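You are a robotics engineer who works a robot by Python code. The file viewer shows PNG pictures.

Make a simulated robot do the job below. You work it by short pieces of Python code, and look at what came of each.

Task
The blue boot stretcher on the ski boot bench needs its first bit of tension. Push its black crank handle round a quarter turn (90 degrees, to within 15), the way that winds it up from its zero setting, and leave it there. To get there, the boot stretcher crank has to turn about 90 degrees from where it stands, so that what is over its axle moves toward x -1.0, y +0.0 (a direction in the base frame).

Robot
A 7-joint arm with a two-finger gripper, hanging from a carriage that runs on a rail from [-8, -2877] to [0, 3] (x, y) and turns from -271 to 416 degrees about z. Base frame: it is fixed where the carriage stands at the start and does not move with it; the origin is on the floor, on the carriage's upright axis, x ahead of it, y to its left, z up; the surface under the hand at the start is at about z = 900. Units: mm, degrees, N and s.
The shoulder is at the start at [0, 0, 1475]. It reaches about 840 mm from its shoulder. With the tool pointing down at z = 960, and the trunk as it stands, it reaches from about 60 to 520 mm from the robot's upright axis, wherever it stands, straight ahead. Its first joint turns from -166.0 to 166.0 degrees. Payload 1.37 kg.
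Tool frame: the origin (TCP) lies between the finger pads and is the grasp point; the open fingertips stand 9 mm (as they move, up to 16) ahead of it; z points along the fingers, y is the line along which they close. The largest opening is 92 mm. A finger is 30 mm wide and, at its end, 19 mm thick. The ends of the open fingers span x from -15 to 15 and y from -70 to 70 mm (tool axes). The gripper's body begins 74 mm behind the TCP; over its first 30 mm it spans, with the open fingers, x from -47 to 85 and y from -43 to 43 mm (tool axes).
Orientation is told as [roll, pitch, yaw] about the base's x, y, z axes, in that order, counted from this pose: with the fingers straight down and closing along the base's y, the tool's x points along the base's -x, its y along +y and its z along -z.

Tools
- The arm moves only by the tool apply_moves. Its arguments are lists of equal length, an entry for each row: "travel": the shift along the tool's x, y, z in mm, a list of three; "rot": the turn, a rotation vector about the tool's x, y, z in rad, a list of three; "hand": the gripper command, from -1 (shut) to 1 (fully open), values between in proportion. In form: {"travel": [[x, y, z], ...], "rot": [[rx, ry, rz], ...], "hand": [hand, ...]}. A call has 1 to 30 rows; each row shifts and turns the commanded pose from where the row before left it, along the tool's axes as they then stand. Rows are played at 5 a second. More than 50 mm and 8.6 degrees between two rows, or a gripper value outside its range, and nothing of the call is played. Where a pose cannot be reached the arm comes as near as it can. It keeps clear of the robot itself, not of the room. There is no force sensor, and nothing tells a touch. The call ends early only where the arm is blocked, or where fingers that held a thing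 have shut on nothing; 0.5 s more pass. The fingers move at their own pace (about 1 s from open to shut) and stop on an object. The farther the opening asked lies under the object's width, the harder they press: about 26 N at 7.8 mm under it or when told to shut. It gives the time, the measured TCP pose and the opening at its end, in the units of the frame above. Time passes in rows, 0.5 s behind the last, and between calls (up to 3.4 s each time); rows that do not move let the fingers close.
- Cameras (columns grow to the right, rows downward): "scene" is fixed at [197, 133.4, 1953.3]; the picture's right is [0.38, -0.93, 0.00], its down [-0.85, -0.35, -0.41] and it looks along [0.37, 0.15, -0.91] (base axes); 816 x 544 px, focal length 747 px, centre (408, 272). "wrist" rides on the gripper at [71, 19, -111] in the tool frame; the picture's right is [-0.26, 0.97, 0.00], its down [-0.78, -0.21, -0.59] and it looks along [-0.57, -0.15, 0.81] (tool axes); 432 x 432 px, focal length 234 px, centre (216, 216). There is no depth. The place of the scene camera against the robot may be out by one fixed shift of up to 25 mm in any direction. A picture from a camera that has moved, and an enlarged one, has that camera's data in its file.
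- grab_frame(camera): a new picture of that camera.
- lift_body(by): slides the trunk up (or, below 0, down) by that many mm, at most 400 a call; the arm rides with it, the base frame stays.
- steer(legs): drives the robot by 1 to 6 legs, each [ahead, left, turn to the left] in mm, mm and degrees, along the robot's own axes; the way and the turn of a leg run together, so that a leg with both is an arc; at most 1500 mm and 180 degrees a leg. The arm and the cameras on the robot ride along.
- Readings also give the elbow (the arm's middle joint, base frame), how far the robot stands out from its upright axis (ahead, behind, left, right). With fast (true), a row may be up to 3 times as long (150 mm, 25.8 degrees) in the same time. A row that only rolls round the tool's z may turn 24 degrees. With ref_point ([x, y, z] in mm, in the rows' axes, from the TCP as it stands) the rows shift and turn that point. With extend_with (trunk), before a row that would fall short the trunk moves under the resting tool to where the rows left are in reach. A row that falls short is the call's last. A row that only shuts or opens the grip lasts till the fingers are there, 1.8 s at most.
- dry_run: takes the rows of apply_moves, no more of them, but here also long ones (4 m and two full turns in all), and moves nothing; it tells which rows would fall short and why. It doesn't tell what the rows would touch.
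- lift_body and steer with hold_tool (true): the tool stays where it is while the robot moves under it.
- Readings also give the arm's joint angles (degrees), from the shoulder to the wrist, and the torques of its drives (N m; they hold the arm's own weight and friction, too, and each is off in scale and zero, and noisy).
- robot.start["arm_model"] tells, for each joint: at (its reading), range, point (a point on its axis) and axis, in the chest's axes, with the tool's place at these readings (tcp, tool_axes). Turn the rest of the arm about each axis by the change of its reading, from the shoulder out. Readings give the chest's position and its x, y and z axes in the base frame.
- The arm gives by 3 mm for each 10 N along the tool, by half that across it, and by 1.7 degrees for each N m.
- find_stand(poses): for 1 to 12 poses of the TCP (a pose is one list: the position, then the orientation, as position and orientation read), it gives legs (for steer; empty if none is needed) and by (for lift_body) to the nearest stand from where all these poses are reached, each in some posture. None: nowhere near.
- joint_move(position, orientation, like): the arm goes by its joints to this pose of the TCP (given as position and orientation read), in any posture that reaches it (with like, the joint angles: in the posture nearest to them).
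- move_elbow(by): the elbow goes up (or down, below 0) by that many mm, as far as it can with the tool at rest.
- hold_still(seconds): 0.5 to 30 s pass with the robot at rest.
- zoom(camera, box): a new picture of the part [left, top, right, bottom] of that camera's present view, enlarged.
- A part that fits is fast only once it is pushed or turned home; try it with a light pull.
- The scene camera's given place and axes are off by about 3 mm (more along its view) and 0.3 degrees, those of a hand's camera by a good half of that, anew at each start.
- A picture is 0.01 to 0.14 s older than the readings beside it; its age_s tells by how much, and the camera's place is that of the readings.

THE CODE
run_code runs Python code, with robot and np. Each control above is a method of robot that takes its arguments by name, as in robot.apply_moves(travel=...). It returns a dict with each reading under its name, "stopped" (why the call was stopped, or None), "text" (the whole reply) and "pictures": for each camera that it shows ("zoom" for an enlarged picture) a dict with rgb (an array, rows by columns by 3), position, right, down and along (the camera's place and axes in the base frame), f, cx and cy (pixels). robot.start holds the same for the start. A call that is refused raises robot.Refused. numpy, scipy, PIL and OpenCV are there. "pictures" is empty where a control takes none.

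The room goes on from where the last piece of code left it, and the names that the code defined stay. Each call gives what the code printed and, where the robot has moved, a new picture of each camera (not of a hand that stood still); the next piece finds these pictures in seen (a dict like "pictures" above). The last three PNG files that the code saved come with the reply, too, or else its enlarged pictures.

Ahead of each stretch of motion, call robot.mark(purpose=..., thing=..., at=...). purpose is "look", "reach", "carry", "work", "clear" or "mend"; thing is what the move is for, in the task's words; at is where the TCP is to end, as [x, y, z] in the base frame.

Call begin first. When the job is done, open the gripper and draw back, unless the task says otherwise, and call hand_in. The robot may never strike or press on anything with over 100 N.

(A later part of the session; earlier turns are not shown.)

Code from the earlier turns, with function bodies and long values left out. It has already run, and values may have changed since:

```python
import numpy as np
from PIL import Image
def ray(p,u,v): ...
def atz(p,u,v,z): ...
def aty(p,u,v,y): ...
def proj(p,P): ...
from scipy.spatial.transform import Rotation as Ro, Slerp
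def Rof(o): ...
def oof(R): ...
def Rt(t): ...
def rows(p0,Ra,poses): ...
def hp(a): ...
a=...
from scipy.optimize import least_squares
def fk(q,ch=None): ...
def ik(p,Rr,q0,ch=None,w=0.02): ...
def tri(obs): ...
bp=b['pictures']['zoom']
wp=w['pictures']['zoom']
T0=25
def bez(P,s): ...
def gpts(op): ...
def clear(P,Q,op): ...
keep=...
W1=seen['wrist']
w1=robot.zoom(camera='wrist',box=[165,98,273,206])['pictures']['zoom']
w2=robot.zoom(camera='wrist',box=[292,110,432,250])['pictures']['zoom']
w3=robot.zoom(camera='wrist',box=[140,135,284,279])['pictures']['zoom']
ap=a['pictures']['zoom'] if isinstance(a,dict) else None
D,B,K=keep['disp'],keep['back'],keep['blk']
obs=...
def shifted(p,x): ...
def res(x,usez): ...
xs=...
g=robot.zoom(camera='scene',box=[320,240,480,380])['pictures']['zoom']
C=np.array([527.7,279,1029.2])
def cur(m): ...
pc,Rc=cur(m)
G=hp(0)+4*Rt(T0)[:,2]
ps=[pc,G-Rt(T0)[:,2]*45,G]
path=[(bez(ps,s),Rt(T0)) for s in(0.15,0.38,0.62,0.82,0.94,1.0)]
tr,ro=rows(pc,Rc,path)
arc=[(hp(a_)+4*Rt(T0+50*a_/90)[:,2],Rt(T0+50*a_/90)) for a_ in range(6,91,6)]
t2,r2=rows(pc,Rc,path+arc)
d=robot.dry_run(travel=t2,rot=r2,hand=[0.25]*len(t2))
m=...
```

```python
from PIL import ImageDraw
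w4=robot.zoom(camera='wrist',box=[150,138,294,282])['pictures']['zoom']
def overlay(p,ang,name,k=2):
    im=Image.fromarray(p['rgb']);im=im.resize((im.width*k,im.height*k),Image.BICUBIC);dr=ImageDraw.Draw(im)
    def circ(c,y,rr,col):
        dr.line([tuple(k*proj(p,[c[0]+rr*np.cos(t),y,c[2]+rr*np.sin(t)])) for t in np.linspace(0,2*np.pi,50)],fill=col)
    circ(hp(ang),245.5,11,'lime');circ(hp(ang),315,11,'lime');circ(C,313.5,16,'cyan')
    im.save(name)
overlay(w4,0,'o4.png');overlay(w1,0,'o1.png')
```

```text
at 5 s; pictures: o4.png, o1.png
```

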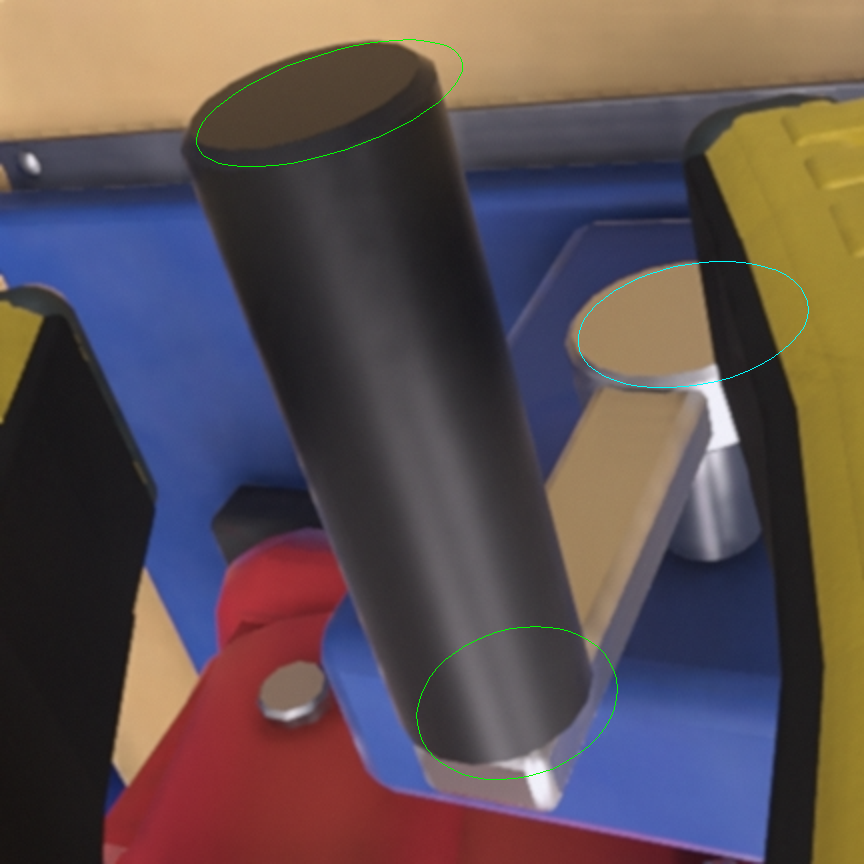

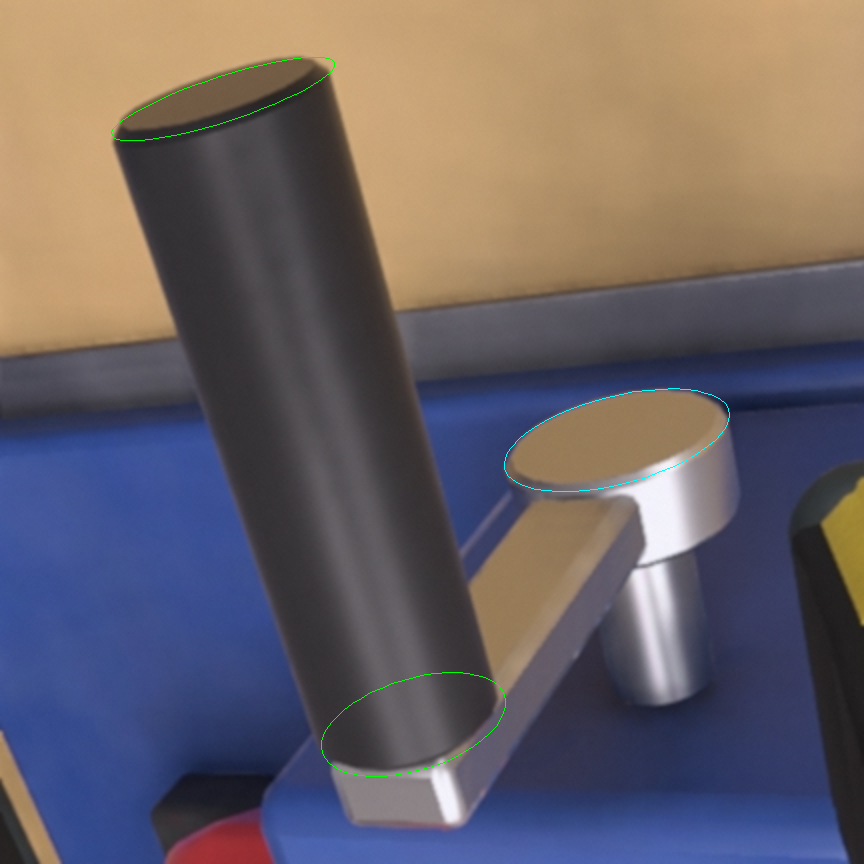

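```python
C=np.array([528.8,278,1029.0]);r=70.5
T1=72
def tp(a_):
    Q=Rt(T0+(T1-T0)*a_/90); return hp(a_)+3*Q[:,2],Q
robot.mark(purpose='work',thing='black crank handle of the boot stretcher',at=[float(x) for x in tp(90)[0]])
H=-0.64
m=robot.apply_moves(travel=[[0,0,0]],rot=[[0,0,0]],hand=[H]);print(m['text'])
if 17.5<m['gripper_width']<24 and not m['stopped']:
    pc,Rc=cur(m);N=20
    angs=[90*(0.35*u+0.65*(3*u*u-2*u**3)) for u in np.arange(1,N+1)/N]
    tr,ro=rows(pc,Rc,[tp(x) for x in angs])
    m=robot.apply_moves(travel=tr,rot=ro,hand=[H]*N);print(tp(90)[0],m['stopped'],m['text'])
    w5=robot.zoom(camera='wrist',box=[130,100,310,280])['pictures']['zoom']
    overlay(w5,90,'o5.png')
```

```text
t: 6.1
position: [529.9, 277.5, 1097.1]
orientation: [-25.0, 0.0, 90.0]
gripper_width: 18.9
joint angles: [-38.8, 23.8, 47.5, 19.0, -16.2, -71.1, -48.6]
joint torques: [-0.54, 15.25, 14.26, 10.11, -1.59, 0.31, 0.01]
elbow: [174.4, 138.6, 1314.9]
joints allow a turn about the tool's z of: [220.0, -120.0]
trunk travel left (down, up): [-514.0, 146.0]
robot x, y, heading: [-1.7, 3.4, 0.1]
stands out: [560.0, 94.0, 371.0, 94.0]
chest position: [-0.6, 0.9, 1473.9]
chest axes: [[1.0, 0.0, 0.0], [0.0, 1.0, 0.0], [0.0, 0.0, 1.0]]
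[ 461.2  278.  1028.1] None t: 10.4
position: [462.5, 277.9, 1028.5]
orientation: [-71.8, 0.1, 89.8]
gripper_width: 17.4
joint angles: [-48.4, -0.7, 27.1, 39.3, -88.1, -45.5, 16.7]
joint torques: [-0.61, 8.73, 11.1, 9.05, -1.13, -0.44, 0.01]
elbow: [66.8, 74.0, 1194.7]
joints allow a turn about the tool's z of: [160.0, -200.0]
trunk travel left (down, up): [-514.0, 146.0]
robot x, y, heading: [-1.7, 3.4, 0.1]
stands out: [484.0, 94.0, 325.0, 94.0]
chest position: [-0.5, 0.9, 1473.9]
chest axes: [[1.0, 0.0, 0.0001], [0.0, 1.0, 0.0001], [-0.0001, -0.0001, 1.0]]
at 10 s; pictures: scene, wrist, o5.png
```

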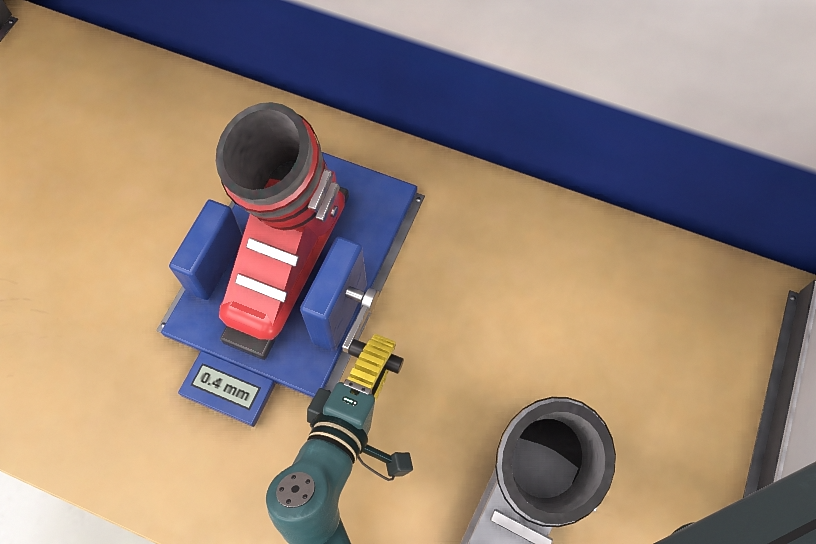

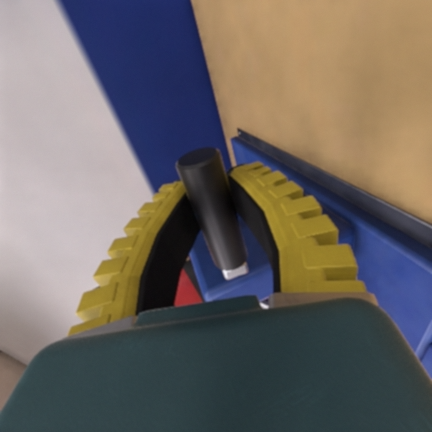

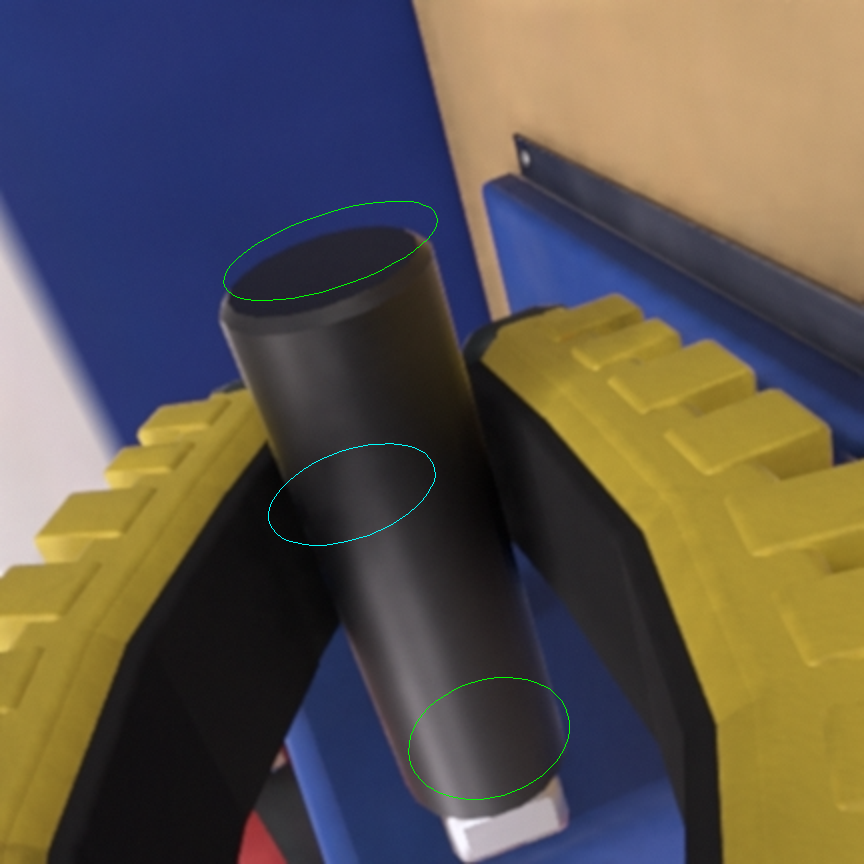

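```python
s5=robot.zoom(camera='scene',box=[290,275,452,383])['pictures']['zoom']
overlay(shifted(s5,xs),90,'s5.png',k=1)
pc,Rc=cur(m)
back=[(pc,Rc)]+[(pc-Rc[:,2]*d+np.array([0,0,up]),Rc) for d,up in((5,0),(18,0),(38,2),(60,8),(78,17),(88,24),(90,26))]
tr,ro=rows(pc,Rc,back);hb=[-0.1,0.4,0.8,1,1,1,1,1]
print(back[-1][0],robot.dry_run(travel=tr,rot=ro,hand=hb)['text'])
```

```text
[ 377.   278.2 1082.6] every row is in reach
at 10 s; pictures: scene, wrist, s5.png
```

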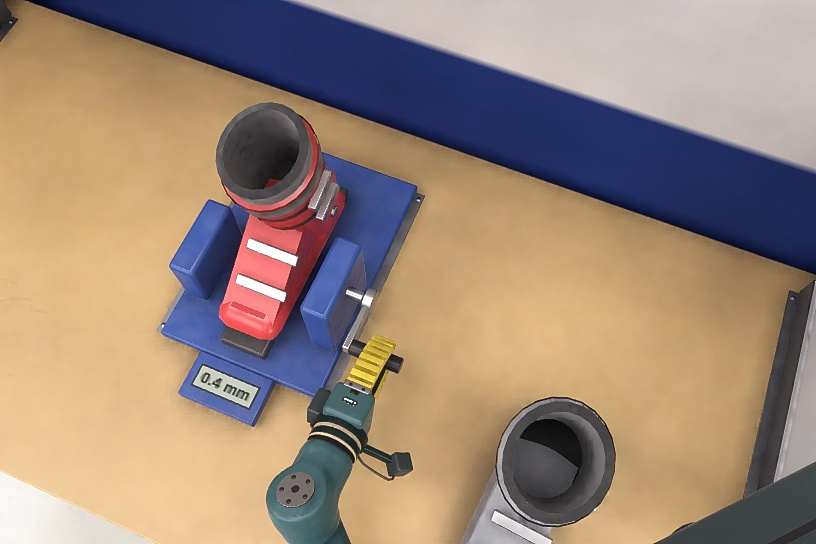

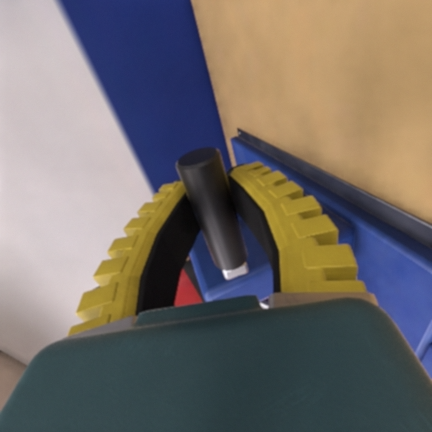

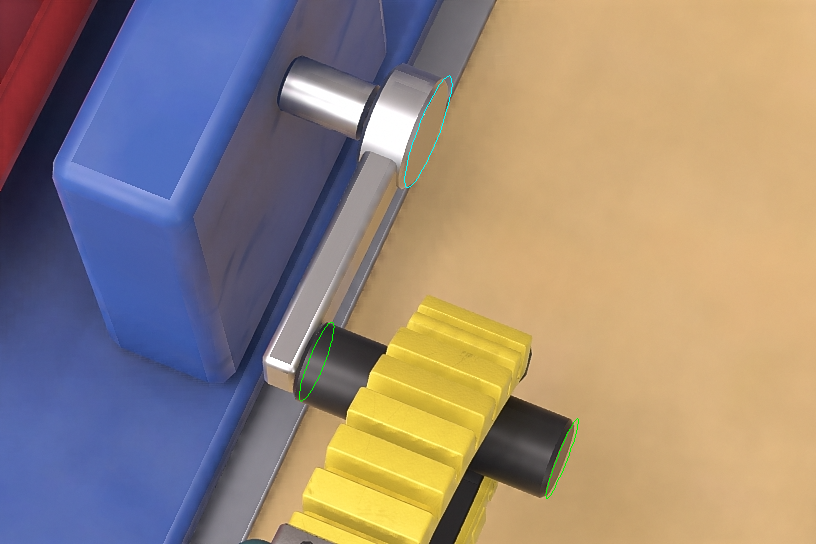

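```python
robot.mark(purpose='clear',thing='black crank handle of the boot stretcher',at=[float(x) for x in back[-1][0]])
m=robot.apply_moves(travel=tr,rot=ro,hand=hb);print(m['stopped'],m['text'])
s6=robot.zoom(camera='scene',box=[180,250,450,430])['pictures']['zoom']
overlay(shifted(s6,xs),90,'s6.png',k=1)
w6=robot.zoom(camera='wrist',box=[160,70,310,220])['pictures']['zoom']
overlay(w6,90,'o6.png')
```

```text
None t: 12.8
position: [376.1, 277.2, 1082.1]
orientation: [-71.8, 0.1, 90.0]
gripper_width: 91.6
joint angles: [-61.9, -19.9, 40.4, 56.4, -76.4, -59.6, 5.0]
joint torques: [-0.65, 6.6, 11.13, 9.88, -1.74, -0.38, -0.02]
elbow: [14.4, 30.1, 1194.4]
joints allow a turn about the tool's z of: [170.0, -190.0]
trunk travel left (down, up): [-514.0, 146.0]
robot x, y, heading: [-1.7, 3.4, 0.1]
stands out: [406.0, 97.0, 325.0, 125.0]
chest position: [-0.6, 0.9, 1473.9]
chest axes: [[1.0, 0.0, 0.0], [0.0, 1.0, 0.0], [0.0, 0.0, 1.0]]
at 13 s; pictures: scene, wrist, s6.png, o6.png
```

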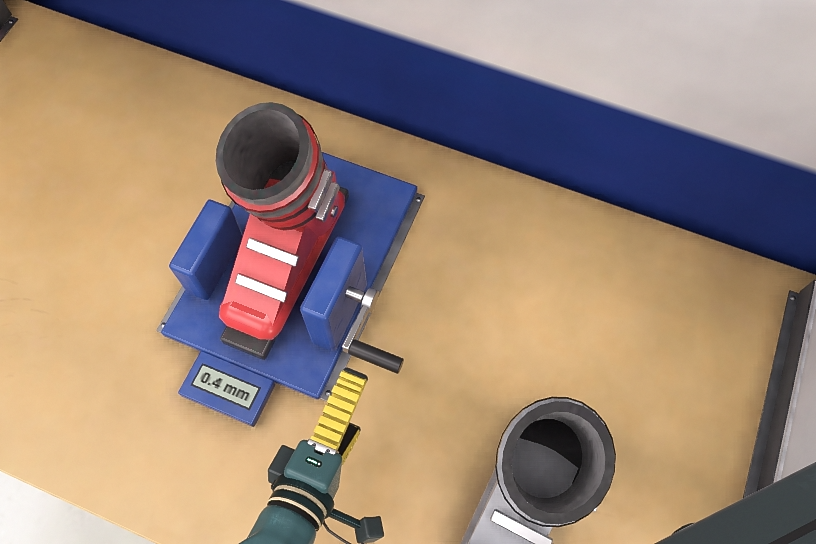

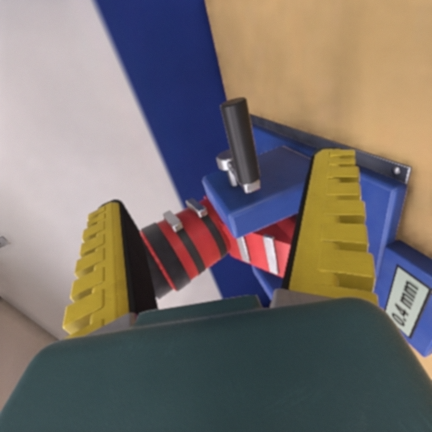

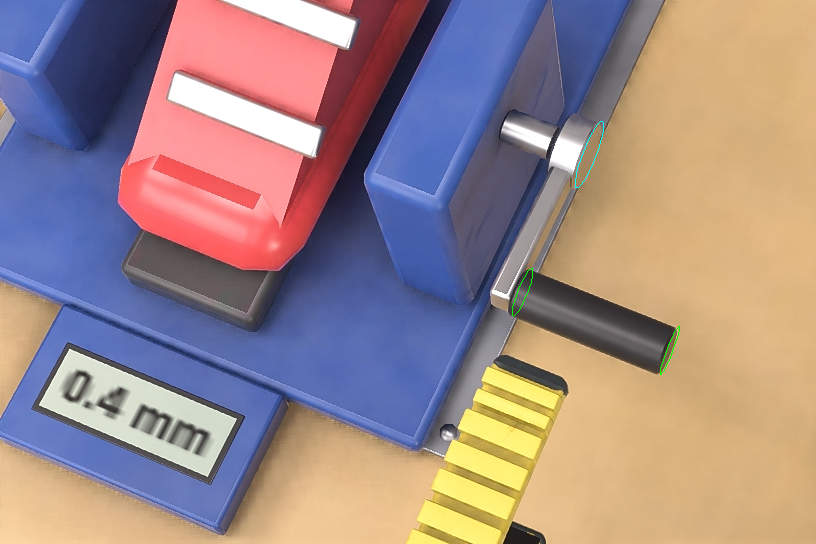

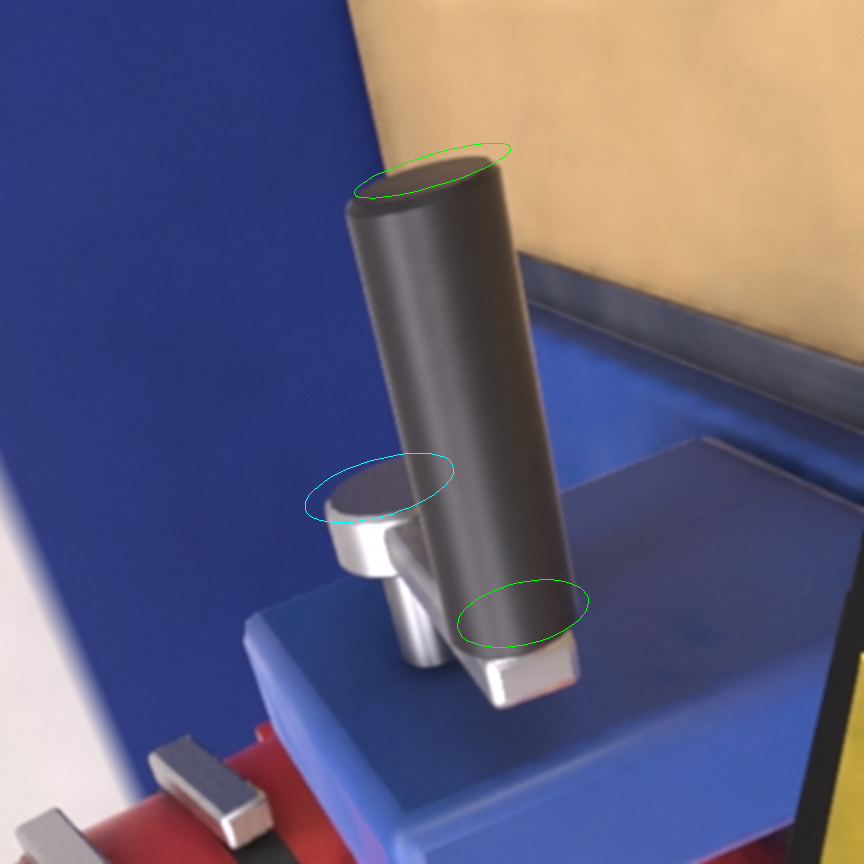

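Request:
hand_in()

```text
Handed in.
```

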